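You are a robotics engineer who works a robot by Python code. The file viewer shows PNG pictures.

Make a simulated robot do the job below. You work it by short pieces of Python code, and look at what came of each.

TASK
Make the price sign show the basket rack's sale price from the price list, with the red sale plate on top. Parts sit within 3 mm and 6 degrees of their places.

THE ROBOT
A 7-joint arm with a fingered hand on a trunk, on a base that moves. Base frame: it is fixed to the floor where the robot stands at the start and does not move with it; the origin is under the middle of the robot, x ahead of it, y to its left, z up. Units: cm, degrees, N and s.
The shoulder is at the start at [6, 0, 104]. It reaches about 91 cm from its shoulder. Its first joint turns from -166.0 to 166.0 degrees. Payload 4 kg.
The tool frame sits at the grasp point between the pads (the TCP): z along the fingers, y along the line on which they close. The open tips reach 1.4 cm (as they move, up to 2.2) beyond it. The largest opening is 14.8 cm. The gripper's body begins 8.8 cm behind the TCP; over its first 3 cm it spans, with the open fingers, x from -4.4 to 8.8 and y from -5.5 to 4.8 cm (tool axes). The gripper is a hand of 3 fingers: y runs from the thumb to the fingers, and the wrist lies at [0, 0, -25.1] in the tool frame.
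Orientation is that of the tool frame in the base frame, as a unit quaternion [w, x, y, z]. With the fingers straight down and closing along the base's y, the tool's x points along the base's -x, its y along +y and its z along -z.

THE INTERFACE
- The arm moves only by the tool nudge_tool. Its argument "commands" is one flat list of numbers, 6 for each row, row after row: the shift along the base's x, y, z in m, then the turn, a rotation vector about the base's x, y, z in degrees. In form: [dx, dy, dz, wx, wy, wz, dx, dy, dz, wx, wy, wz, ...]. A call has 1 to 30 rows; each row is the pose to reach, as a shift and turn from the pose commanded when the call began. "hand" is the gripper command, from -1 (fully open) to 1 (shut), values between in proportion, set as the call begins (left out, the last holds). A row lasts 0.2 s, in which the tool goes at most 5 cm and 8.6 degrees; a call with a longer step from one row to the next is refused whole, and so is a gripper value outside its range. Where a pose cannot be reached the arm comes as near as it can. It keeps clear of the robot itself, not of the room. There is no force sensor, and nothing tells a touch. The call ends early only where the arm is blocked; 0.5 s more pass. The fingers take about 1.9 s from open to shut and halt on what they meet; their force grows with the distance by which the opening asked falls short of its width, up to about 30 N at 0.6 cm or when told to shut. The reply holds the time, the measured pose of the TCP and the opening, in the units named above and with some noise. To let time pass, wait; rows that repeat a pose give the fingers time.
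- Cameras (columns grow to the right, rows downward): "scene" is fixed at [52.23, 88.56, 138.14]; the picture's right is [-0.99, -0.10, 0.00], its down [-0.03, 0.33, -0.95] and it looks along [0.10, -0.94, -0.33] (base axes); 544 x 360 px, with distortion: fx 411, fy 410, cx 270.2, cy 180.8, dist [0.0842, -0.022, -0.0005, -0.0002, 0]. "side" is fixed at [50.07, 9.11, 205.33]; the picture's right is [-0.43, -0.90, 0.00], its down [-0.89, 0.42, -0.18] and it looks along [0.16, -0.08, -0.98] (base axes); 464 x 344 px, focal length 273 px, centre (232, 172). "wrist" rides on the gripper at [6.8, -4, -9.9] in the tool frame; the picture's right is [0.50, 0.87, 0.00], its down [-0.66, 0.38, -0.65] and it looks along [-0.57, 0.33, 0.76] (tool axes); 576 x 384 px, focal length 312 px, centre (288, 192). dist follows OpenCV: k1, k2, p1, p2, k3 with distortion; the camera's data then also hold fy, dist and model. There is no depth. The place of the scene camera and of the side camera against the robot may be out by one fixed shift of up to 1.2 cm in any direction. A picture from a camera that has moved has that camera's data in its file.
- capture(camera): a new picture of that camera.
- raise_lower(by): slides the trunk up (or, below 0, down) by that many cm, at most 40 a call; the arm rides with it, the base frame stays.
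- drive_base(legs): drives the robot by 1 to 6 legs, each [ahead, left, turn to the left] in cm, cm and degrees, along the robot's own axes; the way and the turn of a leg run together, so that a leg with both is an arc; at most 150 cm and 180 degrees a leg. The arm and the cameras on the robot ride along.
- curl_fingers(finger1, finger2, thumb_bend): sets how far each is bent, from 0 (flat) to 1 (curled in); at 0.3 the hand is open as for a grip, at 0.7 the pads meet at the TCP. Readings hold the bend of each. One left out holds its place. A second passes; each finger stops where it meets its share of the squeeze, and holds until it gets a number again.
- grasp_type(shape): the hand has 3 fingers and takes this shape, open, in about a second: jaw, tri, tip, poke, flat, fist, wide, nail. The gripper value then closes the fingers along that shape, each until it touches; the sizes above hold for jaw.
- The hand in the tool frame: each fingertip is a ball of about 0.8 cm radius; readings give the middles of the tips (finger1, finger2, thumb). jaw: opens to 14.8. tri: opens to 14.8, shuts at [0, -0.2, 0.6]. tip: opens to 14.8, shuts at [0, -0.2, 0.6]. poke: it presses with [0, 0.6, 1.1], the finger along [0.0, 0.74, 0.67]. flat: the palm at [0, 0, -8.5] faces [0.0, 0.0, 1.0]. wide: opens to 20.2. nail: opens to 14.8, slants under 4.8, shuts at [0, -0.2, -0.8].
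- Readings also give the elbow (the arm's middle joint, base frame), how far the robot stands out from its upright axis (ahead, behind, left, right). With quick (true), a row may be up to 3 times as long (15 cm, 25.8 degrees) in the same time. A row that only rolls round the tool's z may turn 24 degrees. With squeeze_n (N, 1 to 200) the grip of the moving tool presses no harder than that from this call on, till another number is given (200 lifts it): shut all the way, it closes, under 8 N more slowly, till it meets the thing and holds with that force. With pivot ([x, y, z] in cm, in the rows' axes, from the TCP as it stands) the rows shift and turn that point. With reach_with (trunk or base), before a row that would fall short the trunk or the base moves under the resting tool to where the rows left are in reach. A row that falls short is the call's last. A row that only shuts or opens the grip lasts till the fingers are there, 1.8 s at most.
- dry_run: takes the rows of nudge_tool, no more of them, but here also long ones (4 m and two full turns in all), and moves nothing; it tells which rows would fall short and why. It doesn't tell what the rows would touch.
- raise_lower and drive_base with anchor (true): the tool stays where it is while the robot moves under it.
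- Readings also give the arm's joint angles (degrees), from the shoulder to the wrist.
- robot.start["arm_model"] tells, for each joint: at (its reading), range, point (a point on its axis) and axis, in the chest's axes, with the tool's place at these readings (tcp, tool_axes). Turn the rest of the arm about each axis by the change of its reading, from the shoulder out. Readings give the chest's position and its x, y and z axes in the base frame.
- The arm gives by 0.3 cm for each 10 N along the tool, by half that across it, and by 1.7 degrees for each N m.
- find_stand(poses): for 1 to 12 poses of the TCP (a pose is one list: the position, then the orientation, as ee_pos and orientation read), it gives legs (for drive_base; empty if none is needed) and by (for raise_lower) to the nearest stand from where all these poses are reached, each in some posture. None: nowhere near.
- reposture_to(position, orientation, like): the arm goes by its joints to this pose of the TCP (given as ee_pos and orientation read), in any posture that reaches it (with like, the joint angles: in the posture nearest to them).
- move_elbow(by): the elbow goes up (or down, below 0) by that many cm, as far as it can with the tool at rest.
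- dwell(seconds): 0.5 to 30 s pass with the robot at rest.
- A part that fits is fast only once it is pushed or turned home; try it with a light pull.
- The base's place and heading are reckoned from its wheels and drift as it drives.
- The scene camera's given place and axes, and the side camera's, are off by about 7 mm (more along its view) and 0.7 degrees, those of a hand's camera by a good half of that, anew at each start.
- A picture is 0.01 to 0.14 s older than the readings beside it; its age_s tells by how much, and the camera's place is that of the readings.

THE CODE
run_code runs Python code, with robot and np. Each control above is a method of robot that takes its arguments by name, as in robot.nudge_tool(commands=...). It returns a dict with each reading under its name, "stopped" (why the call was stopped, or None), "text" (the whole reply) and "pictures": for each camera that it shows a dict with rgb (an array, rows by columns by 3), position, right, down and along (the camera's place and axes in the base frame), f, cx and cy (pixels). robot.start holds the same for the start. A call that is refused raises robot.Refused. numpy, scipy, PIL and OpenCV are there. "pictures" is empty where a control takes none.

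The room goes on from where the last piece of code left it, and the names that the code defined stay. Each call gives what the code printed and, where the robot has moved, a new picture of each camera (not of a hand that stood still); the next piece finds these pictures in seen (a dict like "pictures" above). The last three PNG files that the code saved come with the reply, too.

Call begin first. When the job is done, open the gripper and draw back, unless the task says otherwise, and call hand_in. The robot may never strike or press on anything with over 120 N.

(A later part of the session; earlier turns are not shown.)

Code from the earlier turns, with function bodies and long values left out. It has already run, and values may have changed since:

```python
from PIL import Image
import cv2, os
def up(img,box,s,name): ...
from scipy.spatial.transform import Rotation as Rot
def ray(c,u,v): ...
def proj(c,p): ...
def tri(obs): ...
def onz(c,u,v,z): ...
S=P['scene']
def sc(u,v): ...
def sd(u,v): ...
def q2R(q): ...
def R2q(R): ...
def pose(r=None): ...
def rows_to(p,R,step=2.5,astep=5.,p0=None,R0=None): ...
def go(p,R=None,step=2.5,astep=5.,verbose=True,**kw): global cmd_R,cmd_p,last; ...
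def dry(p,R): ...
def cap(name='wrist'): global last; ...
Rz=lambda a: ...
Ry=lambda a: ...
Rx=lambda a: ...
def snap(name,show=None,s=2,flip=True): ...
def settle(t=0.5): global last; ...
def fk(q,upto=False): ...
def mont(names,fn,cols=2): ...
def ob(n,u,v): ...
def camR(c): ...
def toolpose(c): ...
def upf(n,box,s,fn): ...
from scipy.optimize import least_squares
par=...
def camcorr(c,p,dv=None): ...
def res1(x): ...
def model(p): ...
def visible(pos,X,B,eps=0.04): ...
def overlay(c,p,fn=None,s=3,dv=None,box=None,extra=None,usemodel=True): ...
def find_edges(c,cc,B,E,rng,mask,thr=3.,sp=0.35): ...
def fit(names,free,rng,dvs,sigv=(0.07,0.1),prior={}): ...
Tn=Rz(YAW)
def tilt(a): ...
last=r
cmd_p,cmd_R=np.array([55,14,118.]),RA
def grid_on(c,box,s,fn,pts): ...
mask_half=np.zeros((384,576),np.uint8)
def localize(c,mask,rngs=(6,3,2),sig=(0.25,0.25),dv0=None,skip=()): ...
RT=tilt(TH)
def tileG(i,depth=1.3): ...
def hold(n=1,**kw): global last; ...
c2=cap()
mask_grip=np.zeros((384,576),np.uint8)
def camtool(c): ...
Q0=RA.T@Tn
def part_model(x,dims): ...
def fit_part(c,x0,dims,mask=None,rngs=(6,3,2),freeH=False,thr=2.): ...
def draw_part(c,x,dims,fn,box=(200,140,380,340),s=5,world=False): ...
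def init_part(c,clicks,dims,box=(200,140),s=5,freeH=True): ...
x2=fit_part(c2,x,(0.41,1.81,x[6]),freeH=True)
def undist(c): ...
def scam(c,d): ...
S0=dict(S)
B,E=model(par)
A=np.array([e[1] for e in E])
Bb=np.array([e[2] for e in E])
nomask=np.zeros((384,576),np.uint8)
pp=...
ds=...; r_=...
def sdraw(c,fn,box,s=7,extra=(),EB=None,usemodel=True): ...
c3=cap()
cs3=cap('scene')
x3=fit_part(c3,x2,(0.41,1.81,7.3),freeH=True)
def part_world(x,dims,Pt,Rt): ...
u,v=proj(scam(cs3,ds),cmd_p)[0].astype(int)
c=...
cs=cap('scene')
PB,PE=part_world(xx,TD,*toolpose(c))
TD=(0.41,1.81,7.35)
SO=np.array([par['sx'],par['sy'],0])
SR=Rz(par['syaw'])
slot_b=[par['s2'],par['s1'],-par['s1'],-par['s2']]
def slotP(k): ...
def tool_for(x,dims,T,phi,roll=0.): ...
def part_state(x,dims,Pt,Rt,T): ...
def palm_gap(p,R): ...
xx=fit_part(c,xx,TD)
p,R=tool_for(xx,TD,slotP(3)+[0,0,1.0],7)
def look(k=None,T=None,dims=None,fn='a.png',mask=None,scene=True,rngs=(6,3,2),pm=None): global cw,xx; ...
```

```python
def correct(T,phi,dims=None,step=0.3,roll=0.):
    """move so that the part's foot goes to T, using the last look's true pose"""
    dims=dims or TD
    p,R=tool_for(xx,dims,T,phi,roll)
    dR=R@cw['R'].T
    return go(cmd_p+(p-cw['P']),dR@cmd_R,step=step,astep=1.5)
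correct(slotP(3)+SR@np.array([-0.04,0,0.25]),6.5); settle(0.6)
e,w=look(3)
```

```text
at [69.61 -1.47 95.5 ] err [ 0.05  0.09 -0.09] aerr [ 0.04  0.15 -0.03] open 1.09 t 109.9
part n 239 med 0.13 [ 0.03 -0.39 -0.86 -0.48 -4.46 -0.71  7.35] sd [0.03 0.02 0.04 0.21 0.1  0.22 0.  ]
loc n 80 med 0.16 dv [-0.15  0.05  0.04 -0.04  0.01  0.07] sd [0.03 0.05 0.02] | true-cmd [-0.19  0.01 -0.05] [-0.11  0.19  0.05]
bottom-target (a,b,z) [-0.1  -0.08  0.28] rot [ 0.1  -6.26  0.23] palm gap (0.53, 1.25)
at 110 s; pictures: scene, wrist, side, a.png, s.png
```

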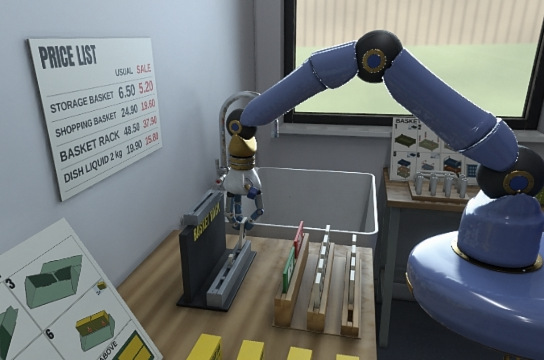

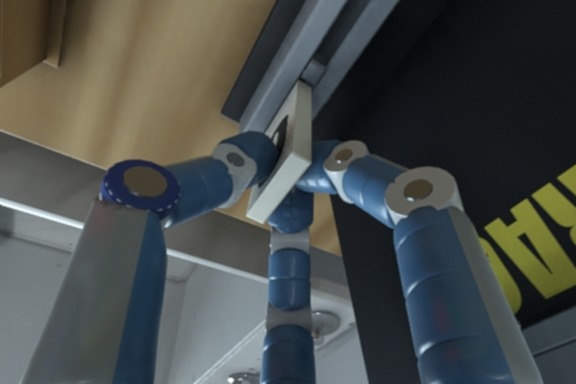

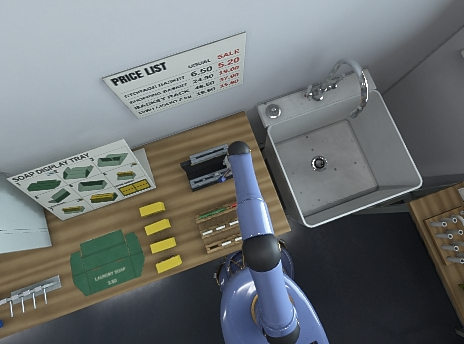

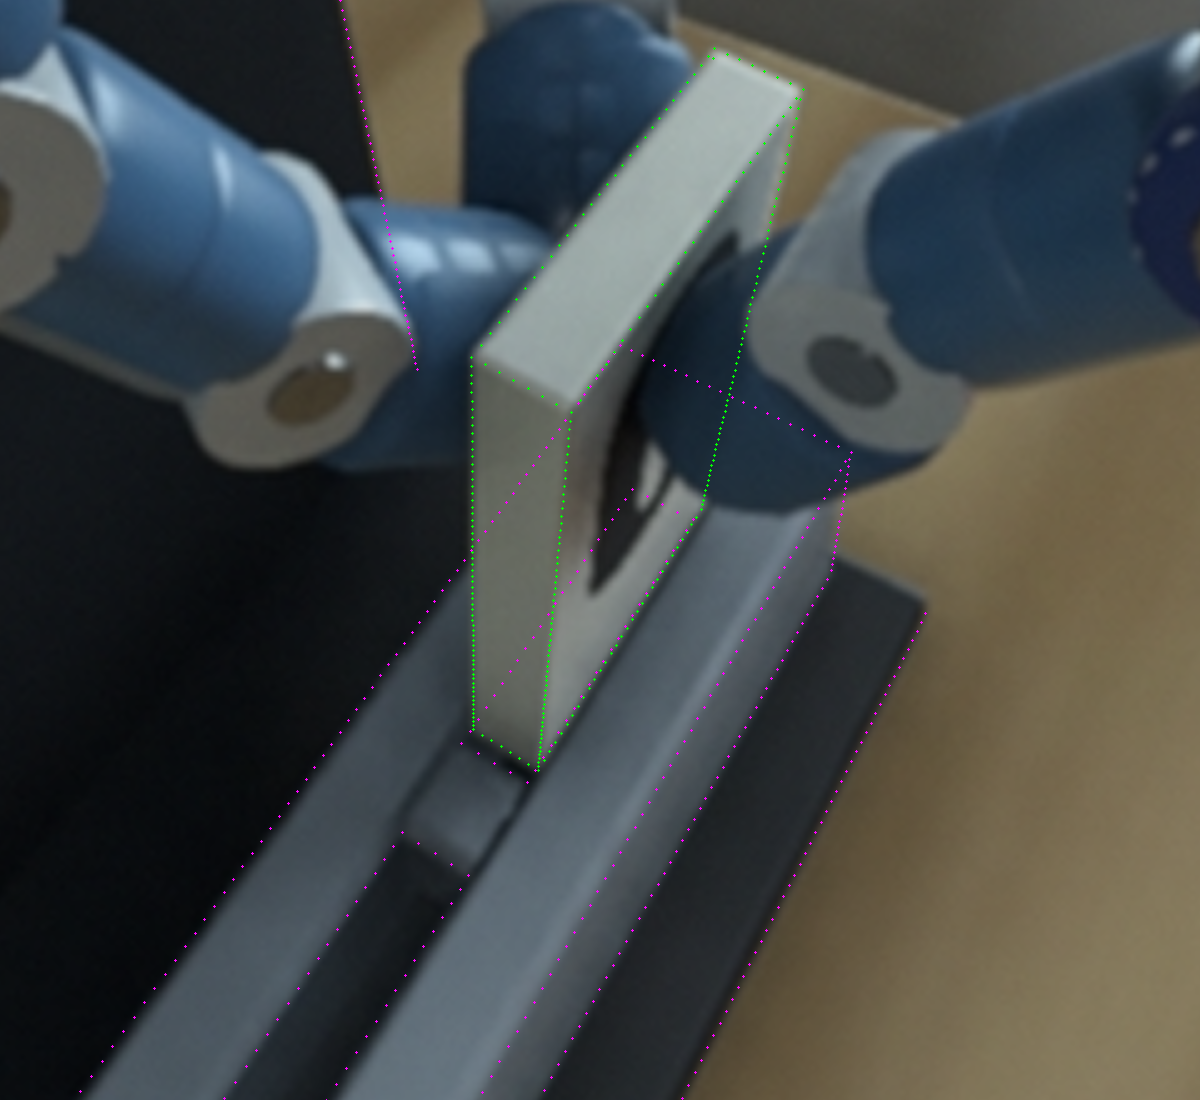

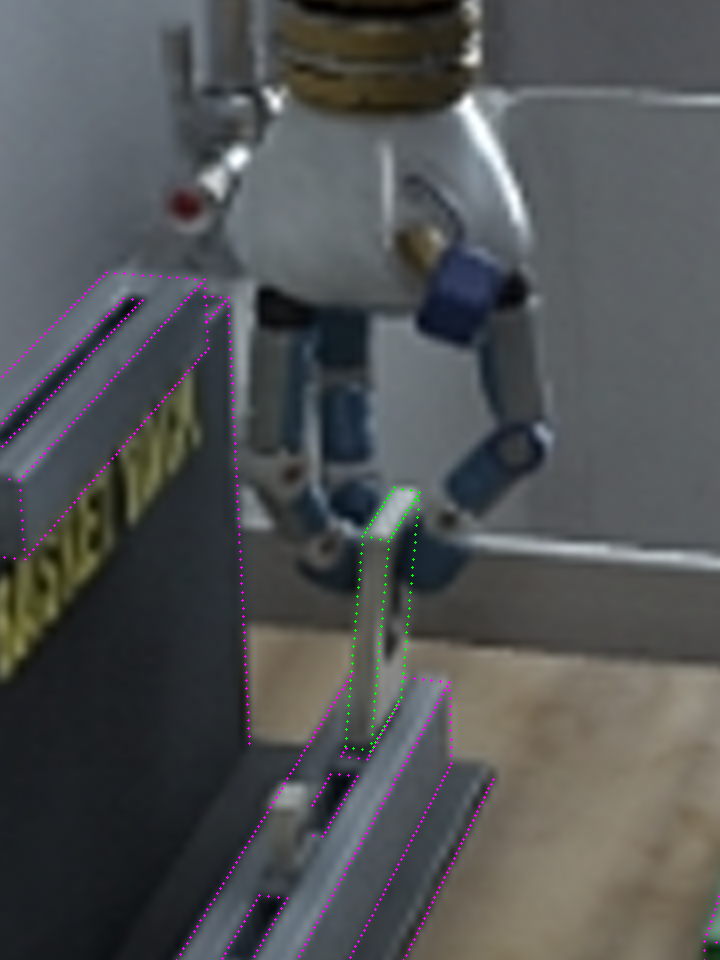

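```python
def rel(da=0,db=0,dz=0,step=0.15,**kw): return go(cmd_p+SR@np.array([da,db,dz]),cmd_R,step=step,**kw)
rel(0.06,0.06,0); rel(0.06,0,-0.75); settle(0.5)
e,w=look(3)
```

```text
at [69.66 -1.43 95.58] err [ 0.04  0.08 -0.01] aerr [ 0.03 -0.01 -0.03] open 1.09 t 111.1
at [69.7  -1.64 94.92] err [ 0.02 -0.13  0.08] aerr [ 0.04  0.15 -0.11] open 1.04 t 112.6
part n 238 med 0.13 [ 0.02 -0.39 -0.83 -0.93 -4.38 -0.55  7.35] sd [0.03 0.02 0.04 0.21 0.1  0.21 0.  ]
loc n 78 med 0.22 dv [-0.1  -0.06 -0.02 -0.03 -0.08  0.07] sd [0.04 0.05 0.12] | true-cmd [-0.13 -0.04  0.1 ] [-0.14  0.16  0.1 ]
bottom-target (a,b,z) [ 0.08 -0.13 -0.35] rot [-0.38 -6.21  0.44] palm gap (0.35, 1.07)
at 113 s; pictures: scene, wrist, side, a.png, s.png
```

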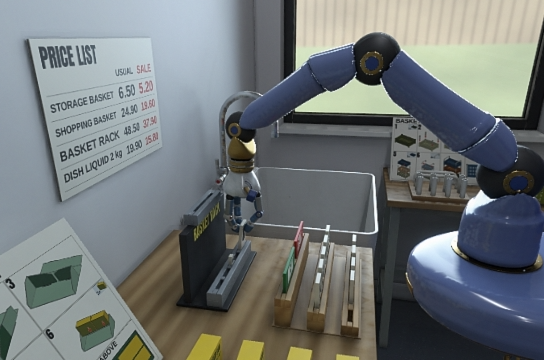

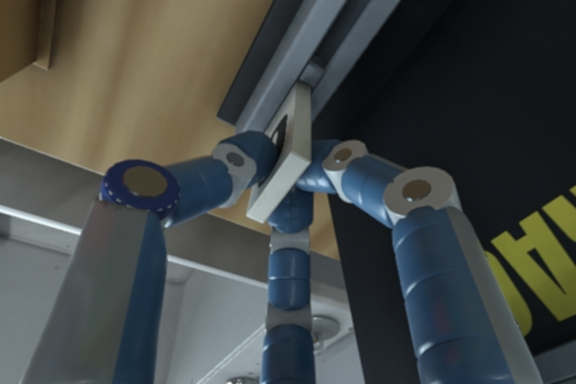

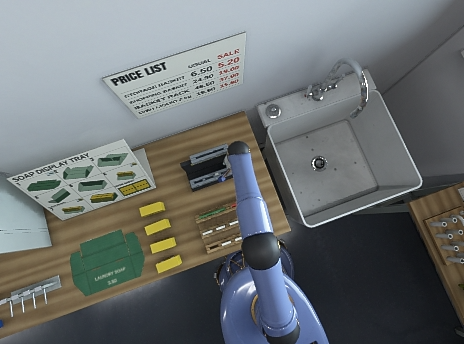

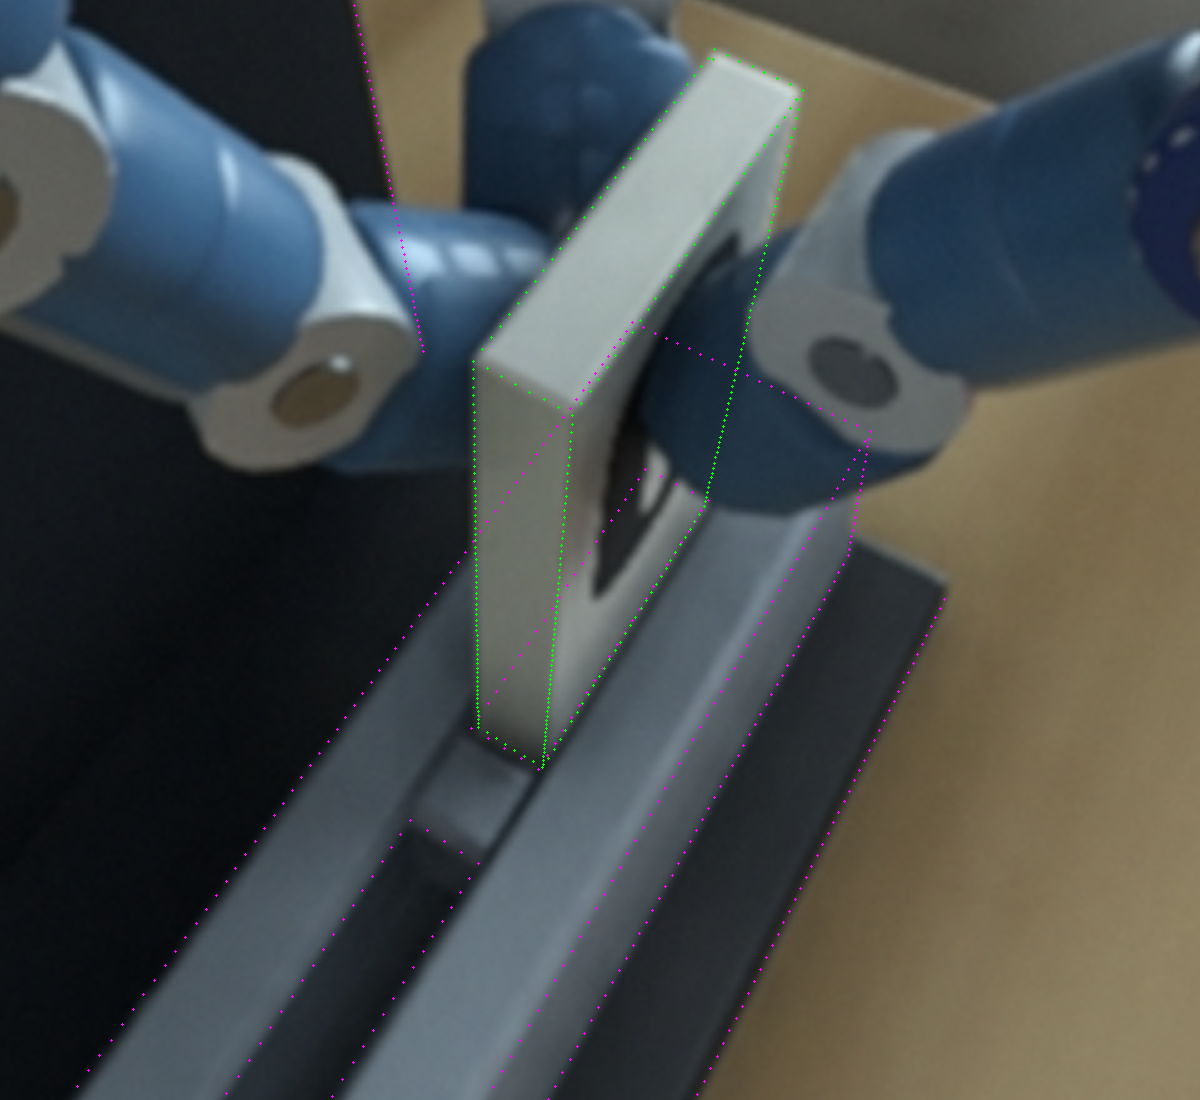

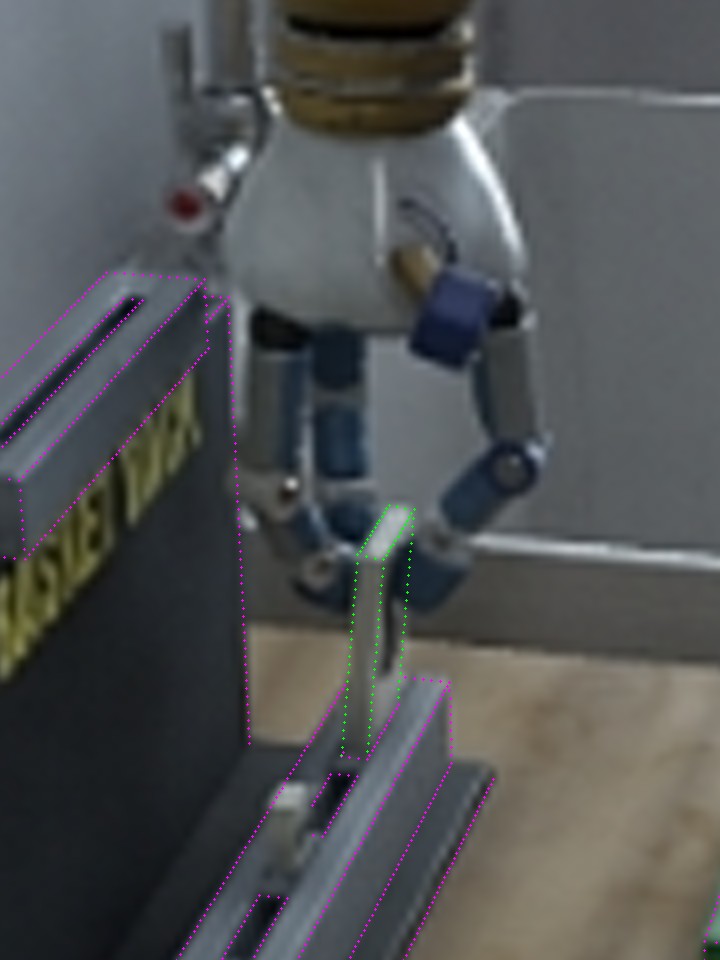

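```python
gp=np.array([0,-0.33,0.45])
def relt(da=0,db=0,dz=0,dth=0,step=0.15,astep=0.7,**kw):
    R=Rot.from_rotvec(-SR[:,1]*dth,degrees=True).as_matrix()@cmd_R
    G=cmd_p+cmd_R@gp+SR@np.array([da,db,dz])
    return go(G-R@gp,R,step=step,astep=astep,**kw)
def gripinfo():
    G=SR.T@(cw['P']+cw['R']@gp-SO); _,_,Rp=part_model(xx,TD); top=SR.T@(cw['P']+cw['R']@xx[:3]-SO)
    print('grip',G,'top',top,'hand tilt %.1f'%np.degrees(np.arcsin((SR.T@cw['R'])[0,2])),last['fingertips'])
relt(0.12,0.08,-0.6,2); settle(0.5)
e,w=look(3); gripinfo()
```

```text
at [69.85 -1.34 94.17] err [ 0.05  0.1  -0.08] aerr [-0.08  0.13 -0.13] open 1.03 t 114.3
part n 241 med 0.15 [ 0.01 -0.3  -0.75 -3.91 -3.17 -1.59  7.35] sd [0.03 0.02 0.05 0.22 0.11 0.23 0.  ]
loc n 79 med 0.14 dv [-0.11  0.01  0.01 -0.07  0.01  0.06] sd [0.02 0.04 0.02] | true-cmd [-0.17  0.04  0.01] [0.12 0.22 0.05]
bottom-target (a,b,z) [ 0.3  -0.34 -1.09] rot [-3.07 -6.95 -0.76] palm gap (0.55, 1.31)
grip [-0.54 -8.3  93.79] top [-0.58 -8.31 94.99] hand tilt 3.8 [[0.65, 0.56, 0.35], [-0.51, 0.59, 0.37], [0.06, -1.34, 0.55]]
at 115 s; pictures: scene, wrist, side, a.png, s.png
```

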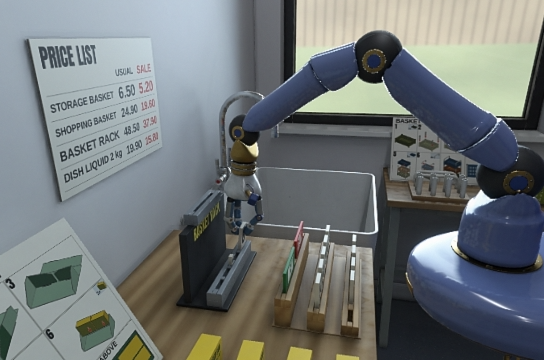

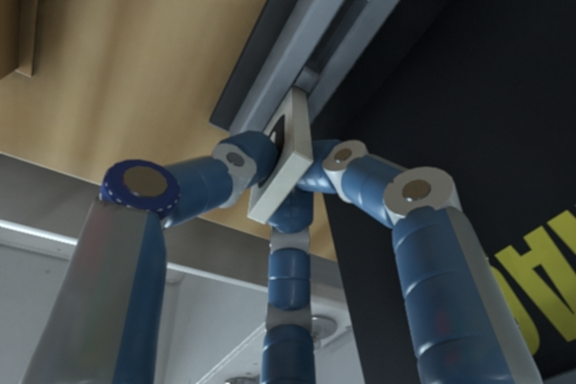

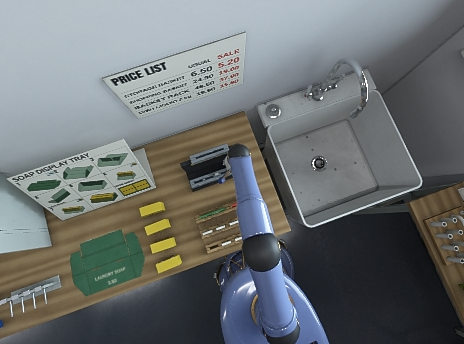

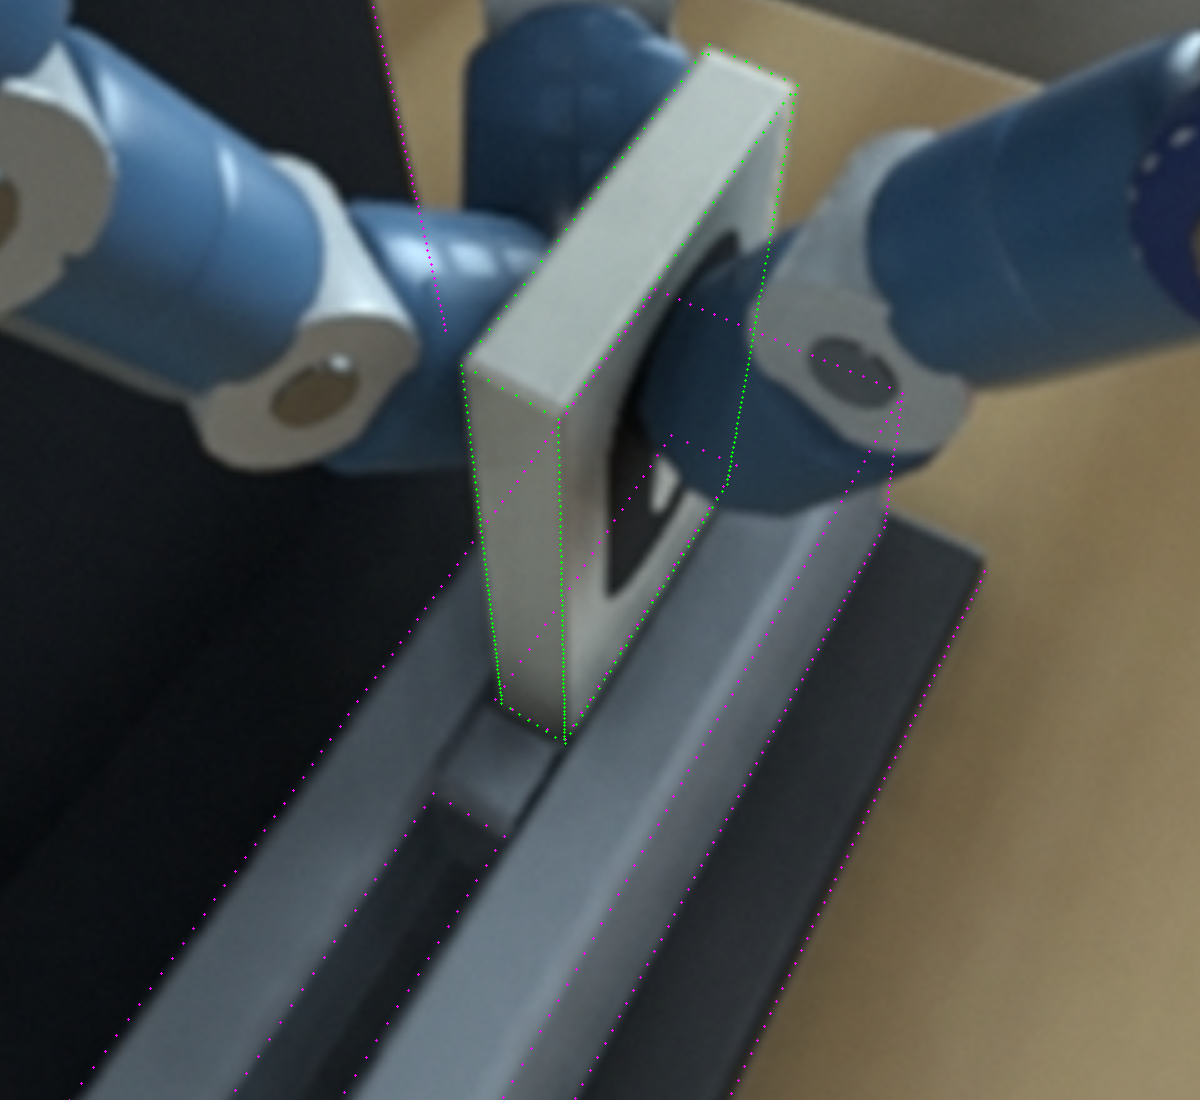

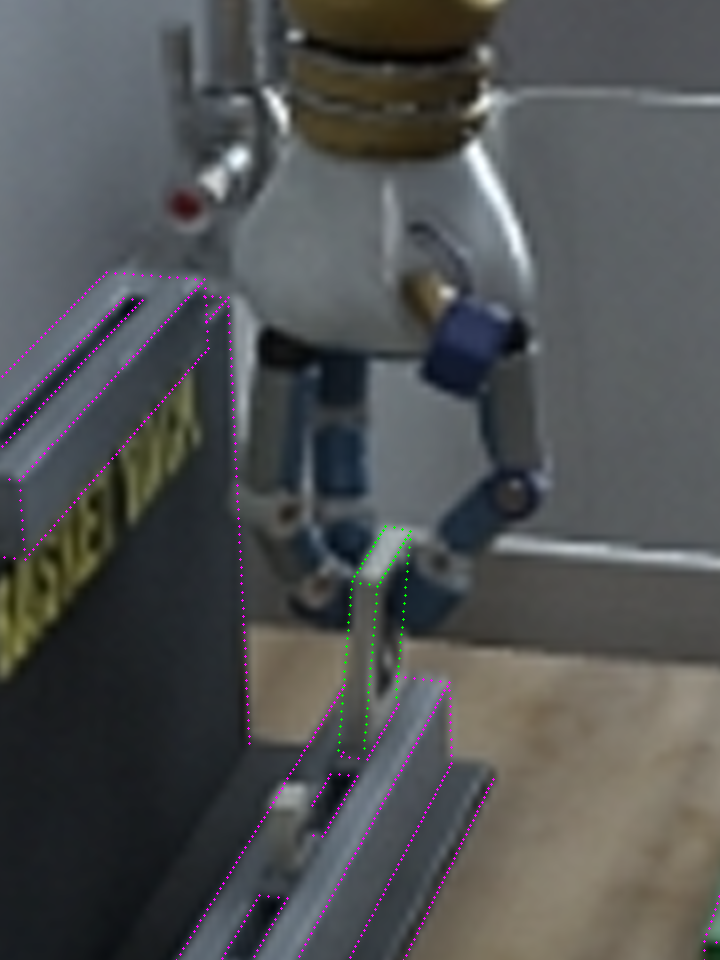

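```python
VIS=[None]
def part_model(x,dims):
    ht,hw,H=dims
    R=Q0@Rot.from_rotvec(x[3:6],degrees=True).as_matrix(); O=x[:3]
    f=lambda a,b,z:O+R@np.array([a,b,z]); cs=[(-ht,-hw),(-ht,hw),(ht,hw),(ht,-hw)];E=[]
    Hv=H if VIS[0] is None else VIS[0]
    for i in range(4):
        E+=[('p',f(*cs[i],0),f(*cs[(i+1)%4],0)),('p',f(*cs[i],0),f(*cs[i],-Hv))]
        if VIS[0] is None: E.append(('p',f(*cs[i],-H),f(*cs[(i+1)%4],-H)))
    return [('p',O,R,np.array([-ht,-hw,-Hv]),np.array([ht,hw,0]))],E,R
relt(0.33,0,-0.7,4); settle(0.5)
VIS[0]=5.2; xx[3]=-0.5; xx[4]=3
e,w=look(3); gripinfo()
```

```text
at [70.12 -1.44 93.72] err [0.03 0.04 0.15] aerr [0.16 0.05 0.02] open 1.03 t 116.3
part n 141 med 0.10 [ 0.09 -0.14 -0.94 -0.8   6.64 -0.79  7.35] sd [0.04 0.02 0.06 0.6  0.63 0.36 0.  ]
loc n 77 med 0.18 dv [-0.15  0.05  0.06 -0.06  0.01  0.07] sd [0.03 0.05 0.1 ] | true-cmd [-0.14 -0.02  0.02] [ 0.13  0.14 -0.01]
bottom-target (a,b,z) [-0.03  0.08 -1.64] rot [-0.08 -1.21  0.12] palm gap (0.87, 1.62)
grip [-0.18 -8.36 93.1 ] top [-0.18 -8.28 94.51] hand tilt 7.8 [[0.65, 0.56, 0.35], [-0.51, 0.59, 0.37], [0.06, -1.34, 0.55]]
at 117 s; pictures: scene, wrist, side, a.png, s.png
```

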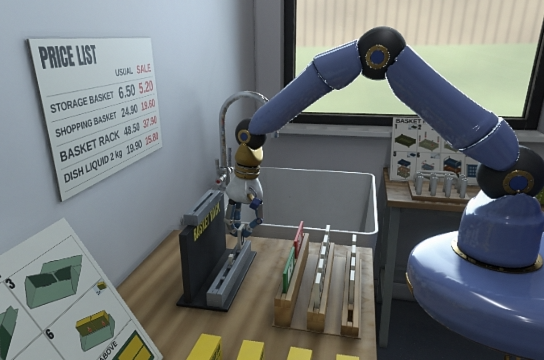

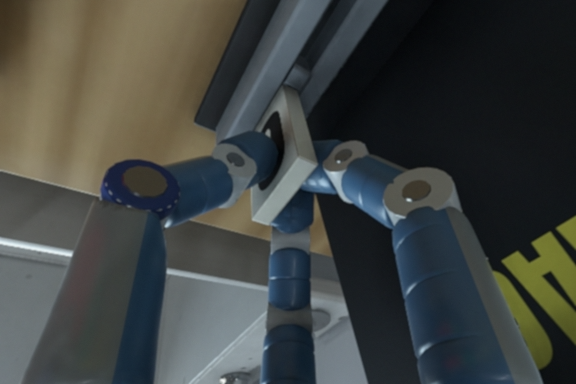

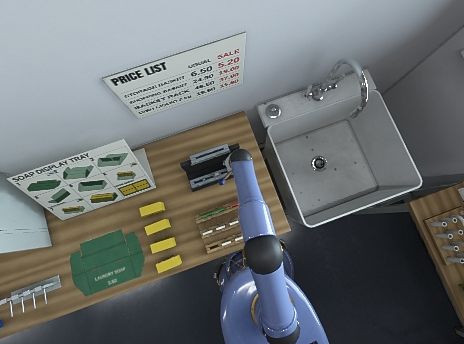

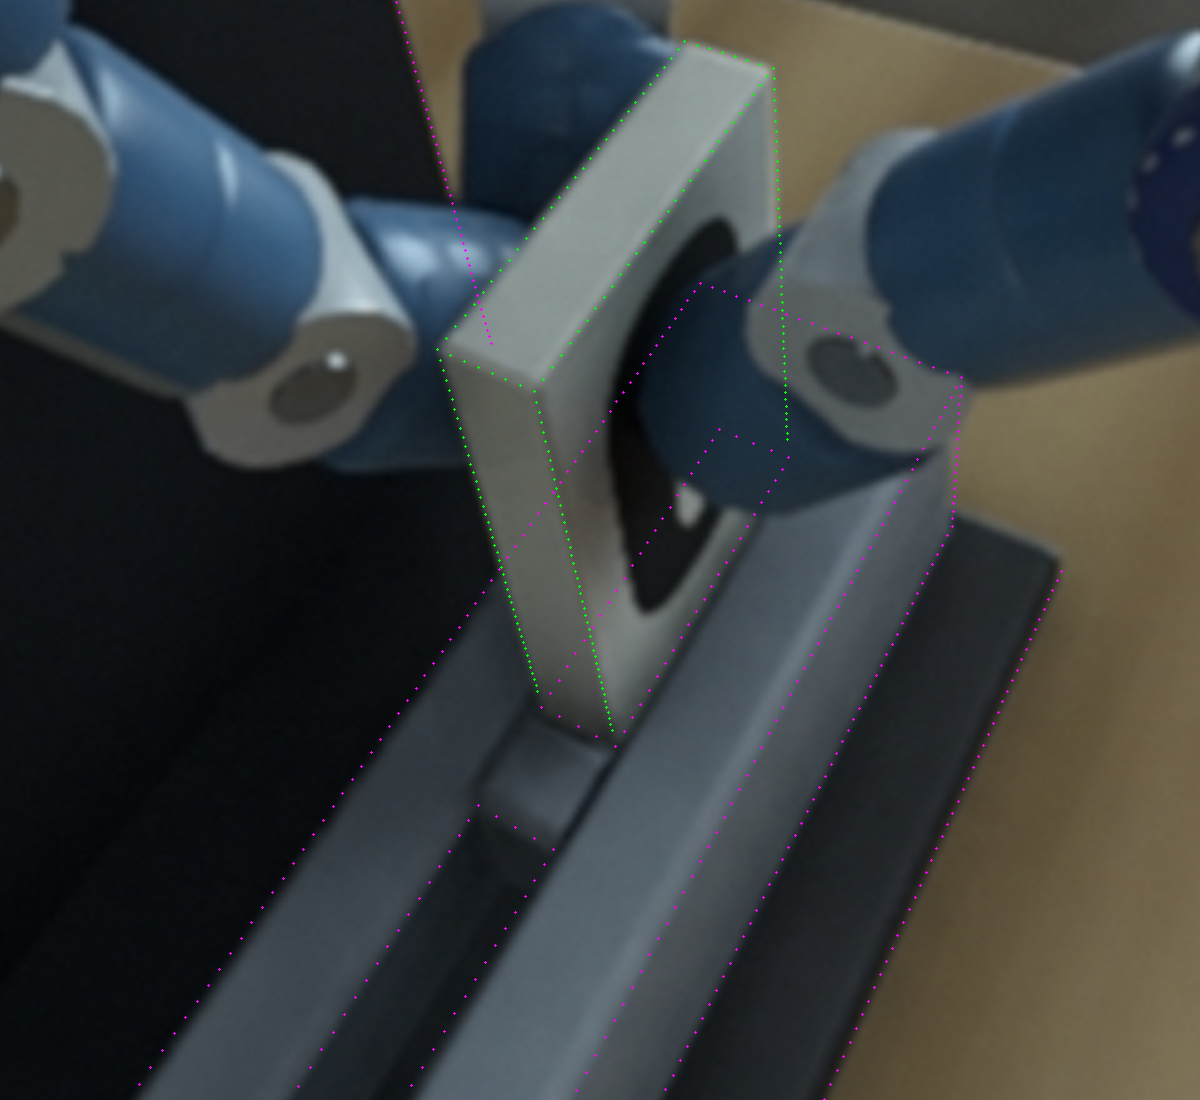

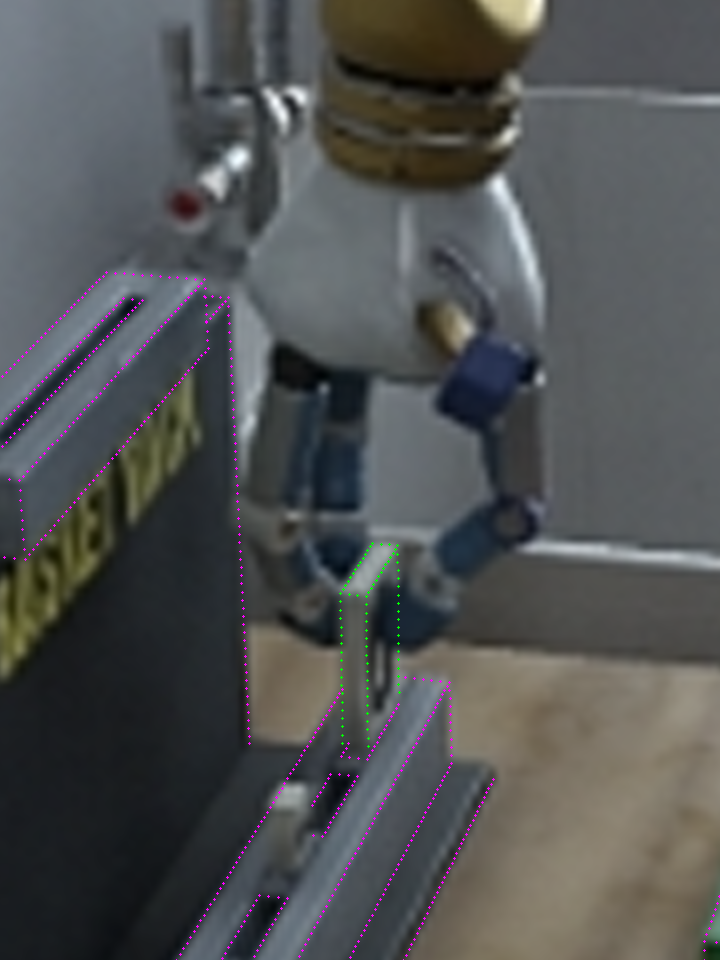

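```python
relt(0.13,0,-0.3,0.5); settle(0.5)
e,w=look(3); gripinfo()
```

```text
at [70.14 -1.66 93.6 ] err [-0.08 -0.17  0.33] aerr [ 0.2   0.06 -0.07] open 1.05 t 117.7
part n 135 med 0.12 [ 0.1  -0.06 -1.01 -0.74  8.12 -0.68  7.35] sd [0.04 0.02 0.06 0.59 0.65 0.38 0.  ]
loc n 76 med 0.17 dv [-0.15 -0.02  0.05 -0.07  0.01  0.05] sd [0.04 0.05 0.1 ] | true-cmd [-0.23 -0.01  0.31] [0.16 0.08 0.05]
bottom-target (a,b,z) [-0.05  0.1  -1.58] rot [ 0.   -0.29  0.32] palm gap (0.92, 1.67)
grip [-0.14 -8.35 93.08] top [-0.09 -8.27 94.56] hand tilt 8.4 [[0.65, 0.56, 0.35], [-0.51, 0.59, 0.37], [-0.03, -1.28, 0.53]]
at 118 s; pictures: scene, wrist, side, a.png, s.png
```

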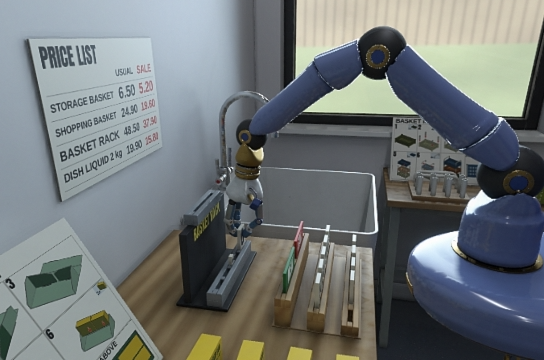

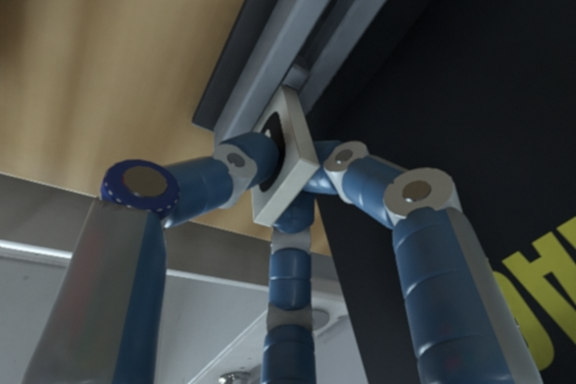

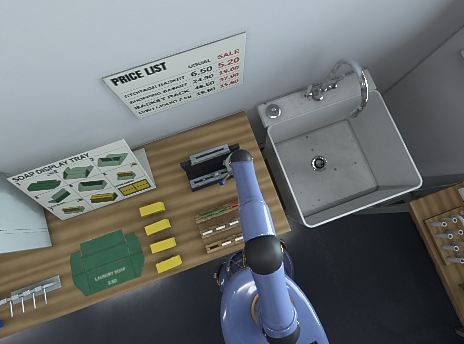

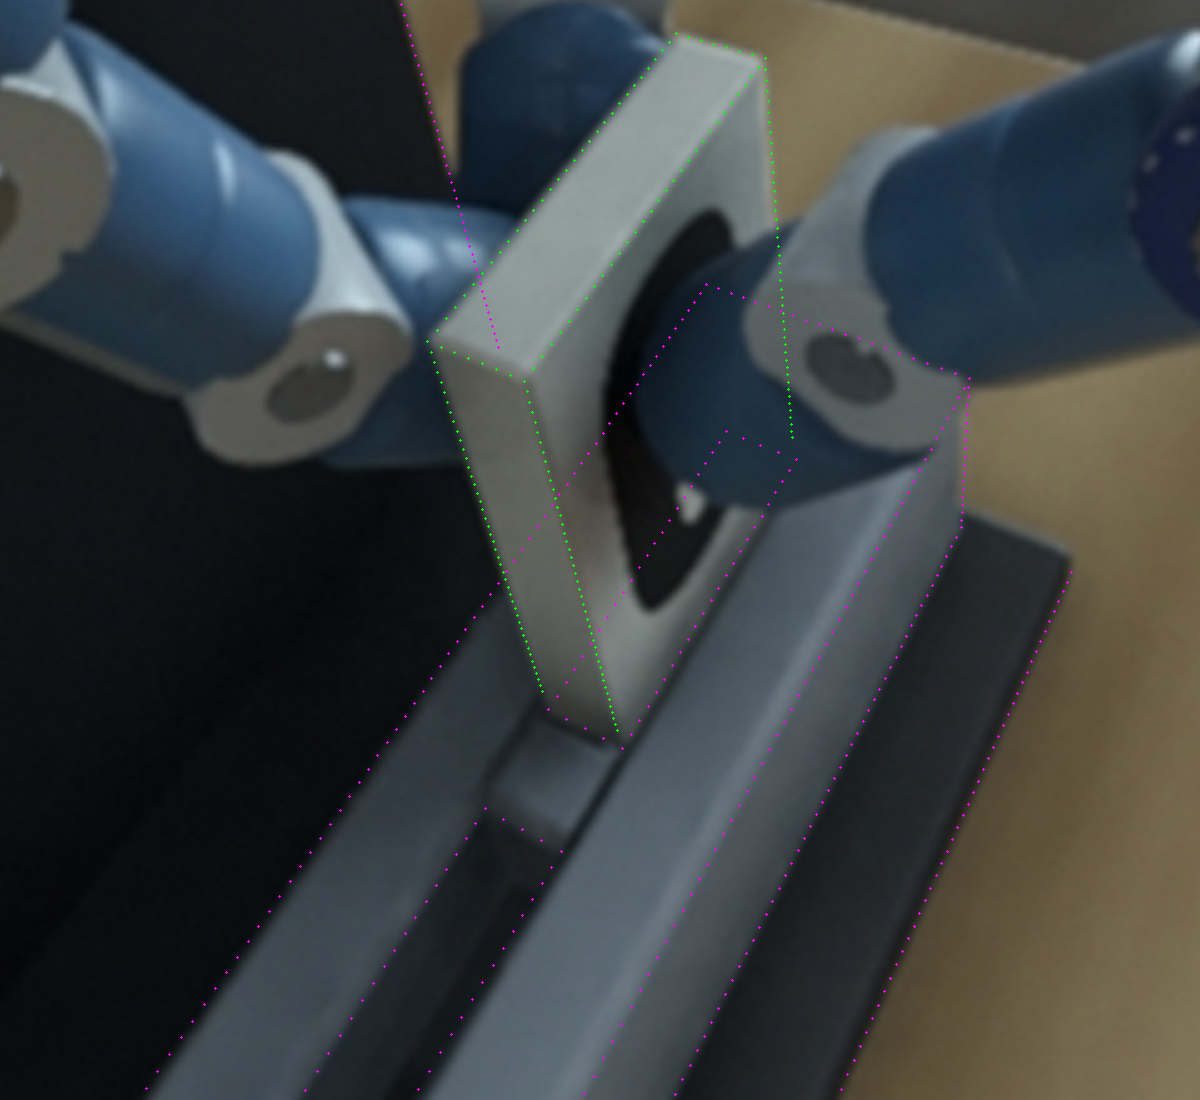

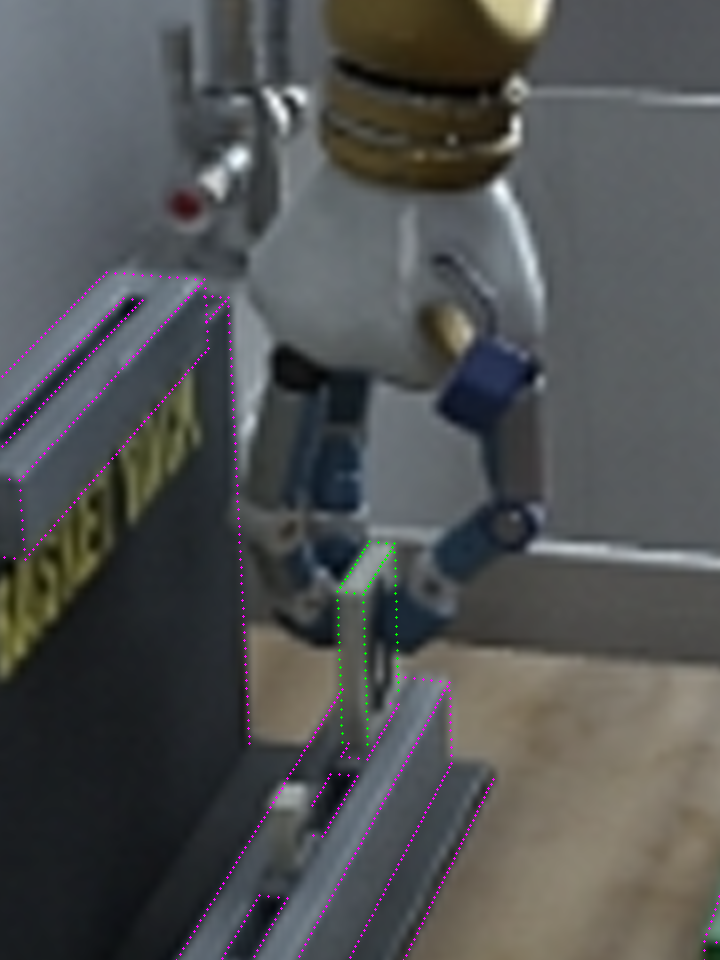

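```python
rel(0,0,0.28); hold(2,hand=0.55); settle(0.5); print(last['fingertips'])
rel(0,0,3.8,step=0.6); rel(-3,0,3,step=1.0); settle(0.5)
VIS[0]=None
placed={}
_model=model
def model(p):
    B,E=_model(p)
    for name,(O,R,dims,hv) in placed.items():
        ht,hw,_=dims; B.append((name,O,R,np.array([-ht,-hw,-hv]),np.array([ht,hw,0])))
        f=lambda a,b,z:O+R@np.array([a,b,z]); cs=[(-ht,-hw),(-ht,hw),(ht,hw),(ht,-hw)]
        for i in range(4): E+=[(name,f(*cs[i],0),f(*cs[(i+1)%4],0)),(name,f(*cs[i],0),f(*cs[i],-hv))]
    return B,E
placed['P0']=(slotP(3)+[0,0,5.65],SR,TD,5.5)
c=localize(cap(),mask_half,skip=('P0',)); overlay(c,par,'a.png',4,c['dv'],box=(140,100,440,384));
```

```text
at [70.19 -1.39 93.67] err [-0.03  0.1   0.12] aerr [ 0.21  0.22 -0.07] open 1.1 t 119.0
open 3.29 [[2.05, 1.18, 0.6], [-2.08, 1.19, 0.58], [0.0, -2.43, 0.58]] [0.61, 0.61, 0.61] None
[[2.05, 1.18, 0.6], [-2.08, 1.19, 0.58], [0.0, -2.43, 0.58]]
at [70.4  -1.47 97.37] err [0.18 0.02 0.02] aerr [ 0.27 -0.02 -0.06] open 3.32 t 122.8
at [ 67.09  -1.18 100.25] err [-0.14 -0.01 -0.1 ] aerr [ 0.27 -0.02 -0.06] open 3.32 t 124.2
loc n 124 med 0.19 dv [-0.16 -0.05  0.12 -0.09  0.05 -0.05] sd [0.04 0.05 0.02] | true-cmd [-0.18  0.12 -0.13] [ 0.15  0.07 -0.1 ]
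at 125 s; pictures: scene, wrist, side, a.png
```

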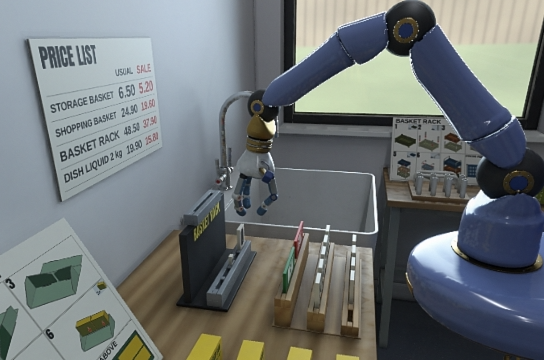

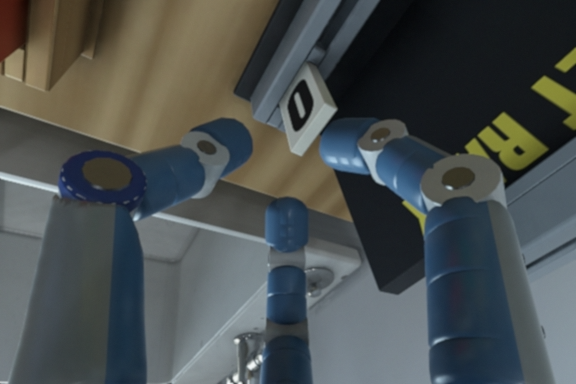

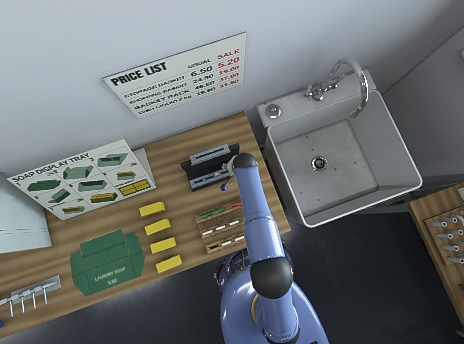

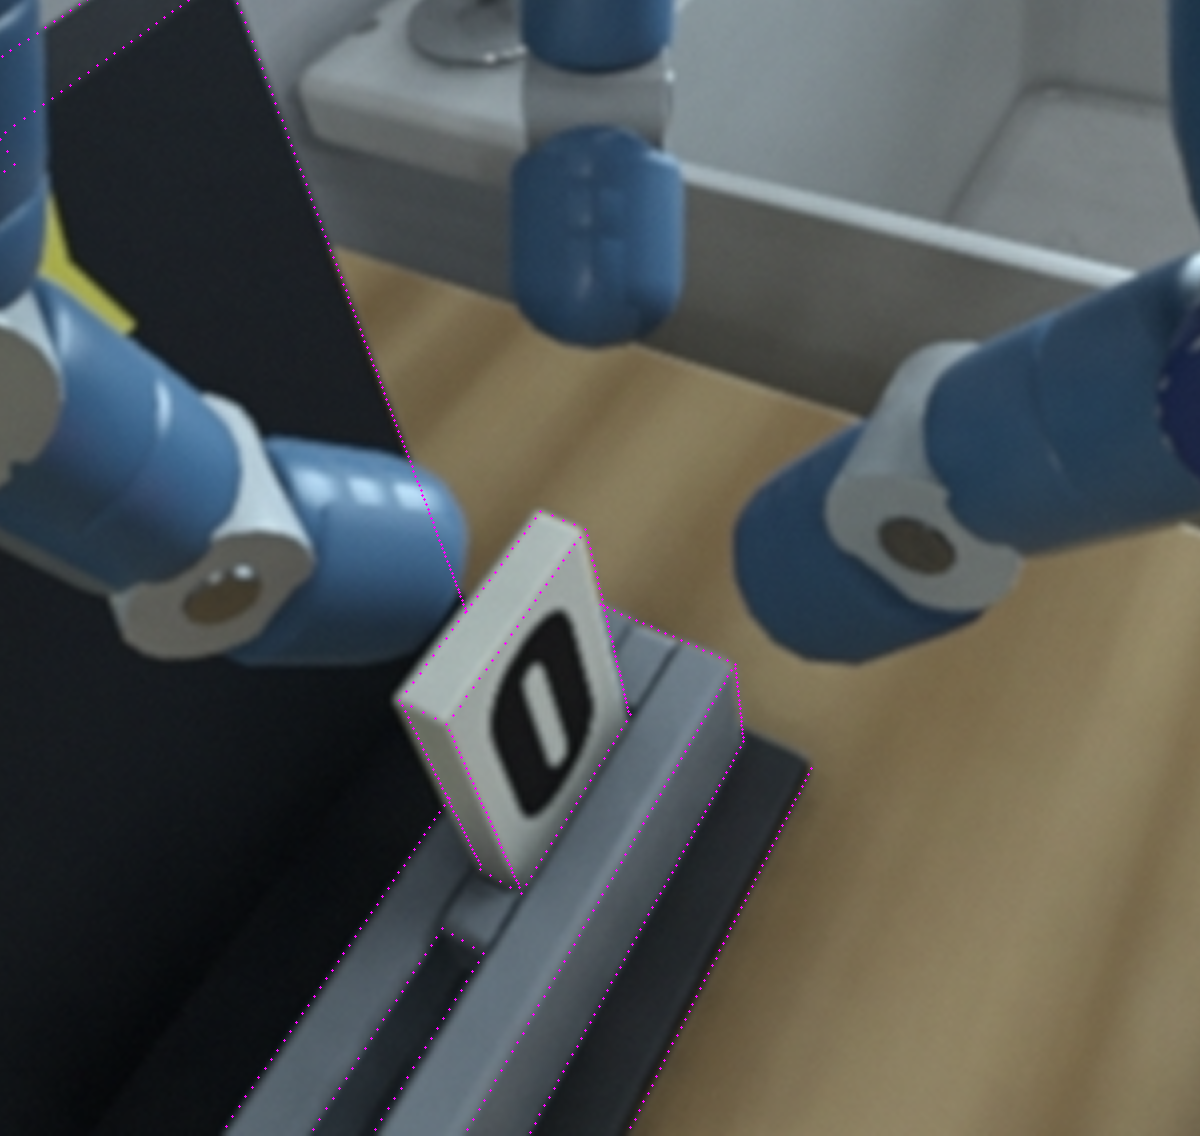

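```python
g_t=np.array([0,-0.35,0.55])
def approach(G,R,hover=4.0,zsafe=104,mask=None):
    mask=mask_half if mask is None else mask
    pg=G-R@g_t
    if cmd_p[2]<zsafe: go([cmd_p[0],cmd_p[1],zsafe],cmd_R,step=1.5)
    assert go([pg[0],pg[1],max(zsafe,pg[2]+hover)],R,hand=0.5)
    assert go(pg+[0,0,hover],R,step=1.5); settle(0.6)
    c=localize(cap(),mask)
    d=pg+[0,0,hover]-c['P']; assert np.linalg.norm(d)<0.8
    assert go(pg+d,R,step=1.0); settle(0.6)
    c=localize(cap(),mask); d=pg-c['P']; print('left',Tn.T@d)
    if np.linalg.norm(d)>0.08: go(cmd_p+d,R); settle(0.5); c=localize(cap(),mask); print('left',Tn.T@(pg-c['P']))
    overlay(c,par,'a.png',2,c['dv']); print(last['joint angles'])
approach(tileG(9,1.2),tilt(1))
```

```text
at [ 67.19  -1.19 103.93] err [-0.04 -0.02 -0.07] aerr [ 0.2   0.06 -0.07] open 3.32 t 125.7
at [ 48.51  -2.07 103.94] err [-0.07 -0.09 -0.06] aerr [-0.05 -0.38  0.04] open 3.7 t 127.8
at [48.48 -1.98 98.26] err [-0.1  0.   0. ] aerr [-0.19 -0.04  0.04] open 3.67 t 129.1
loc n 236 med 0.18 dv [-0.07  0.18 -0.07 -0.01  0.    0.04] sd [0.01 0.02 0.02] | true-cmd [-0.15  0.1   0.04] [-0.06 -0.21  0.05]
at [48.72 -2.08 94.32] err [0.   0.02 0.1 ] aerr [-0.19 -0.04  0.04] open 3.67 t 131.1
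loc n 188 med 0.19 dv [-0.08  0.1   0.02 -0.03 -0.08  0.01] sd [0.01 0.01 0.01] | true-cmd [-0.15  0.1   0.02] [-0.1  -0.24  0.06]
left [0.   0.   0.02]
[11.4, 19.7, -9.4, 127.8, 6.3, 31.8, -19.3]
at 132 s; pictures: scene, wrist, side, a.png
```

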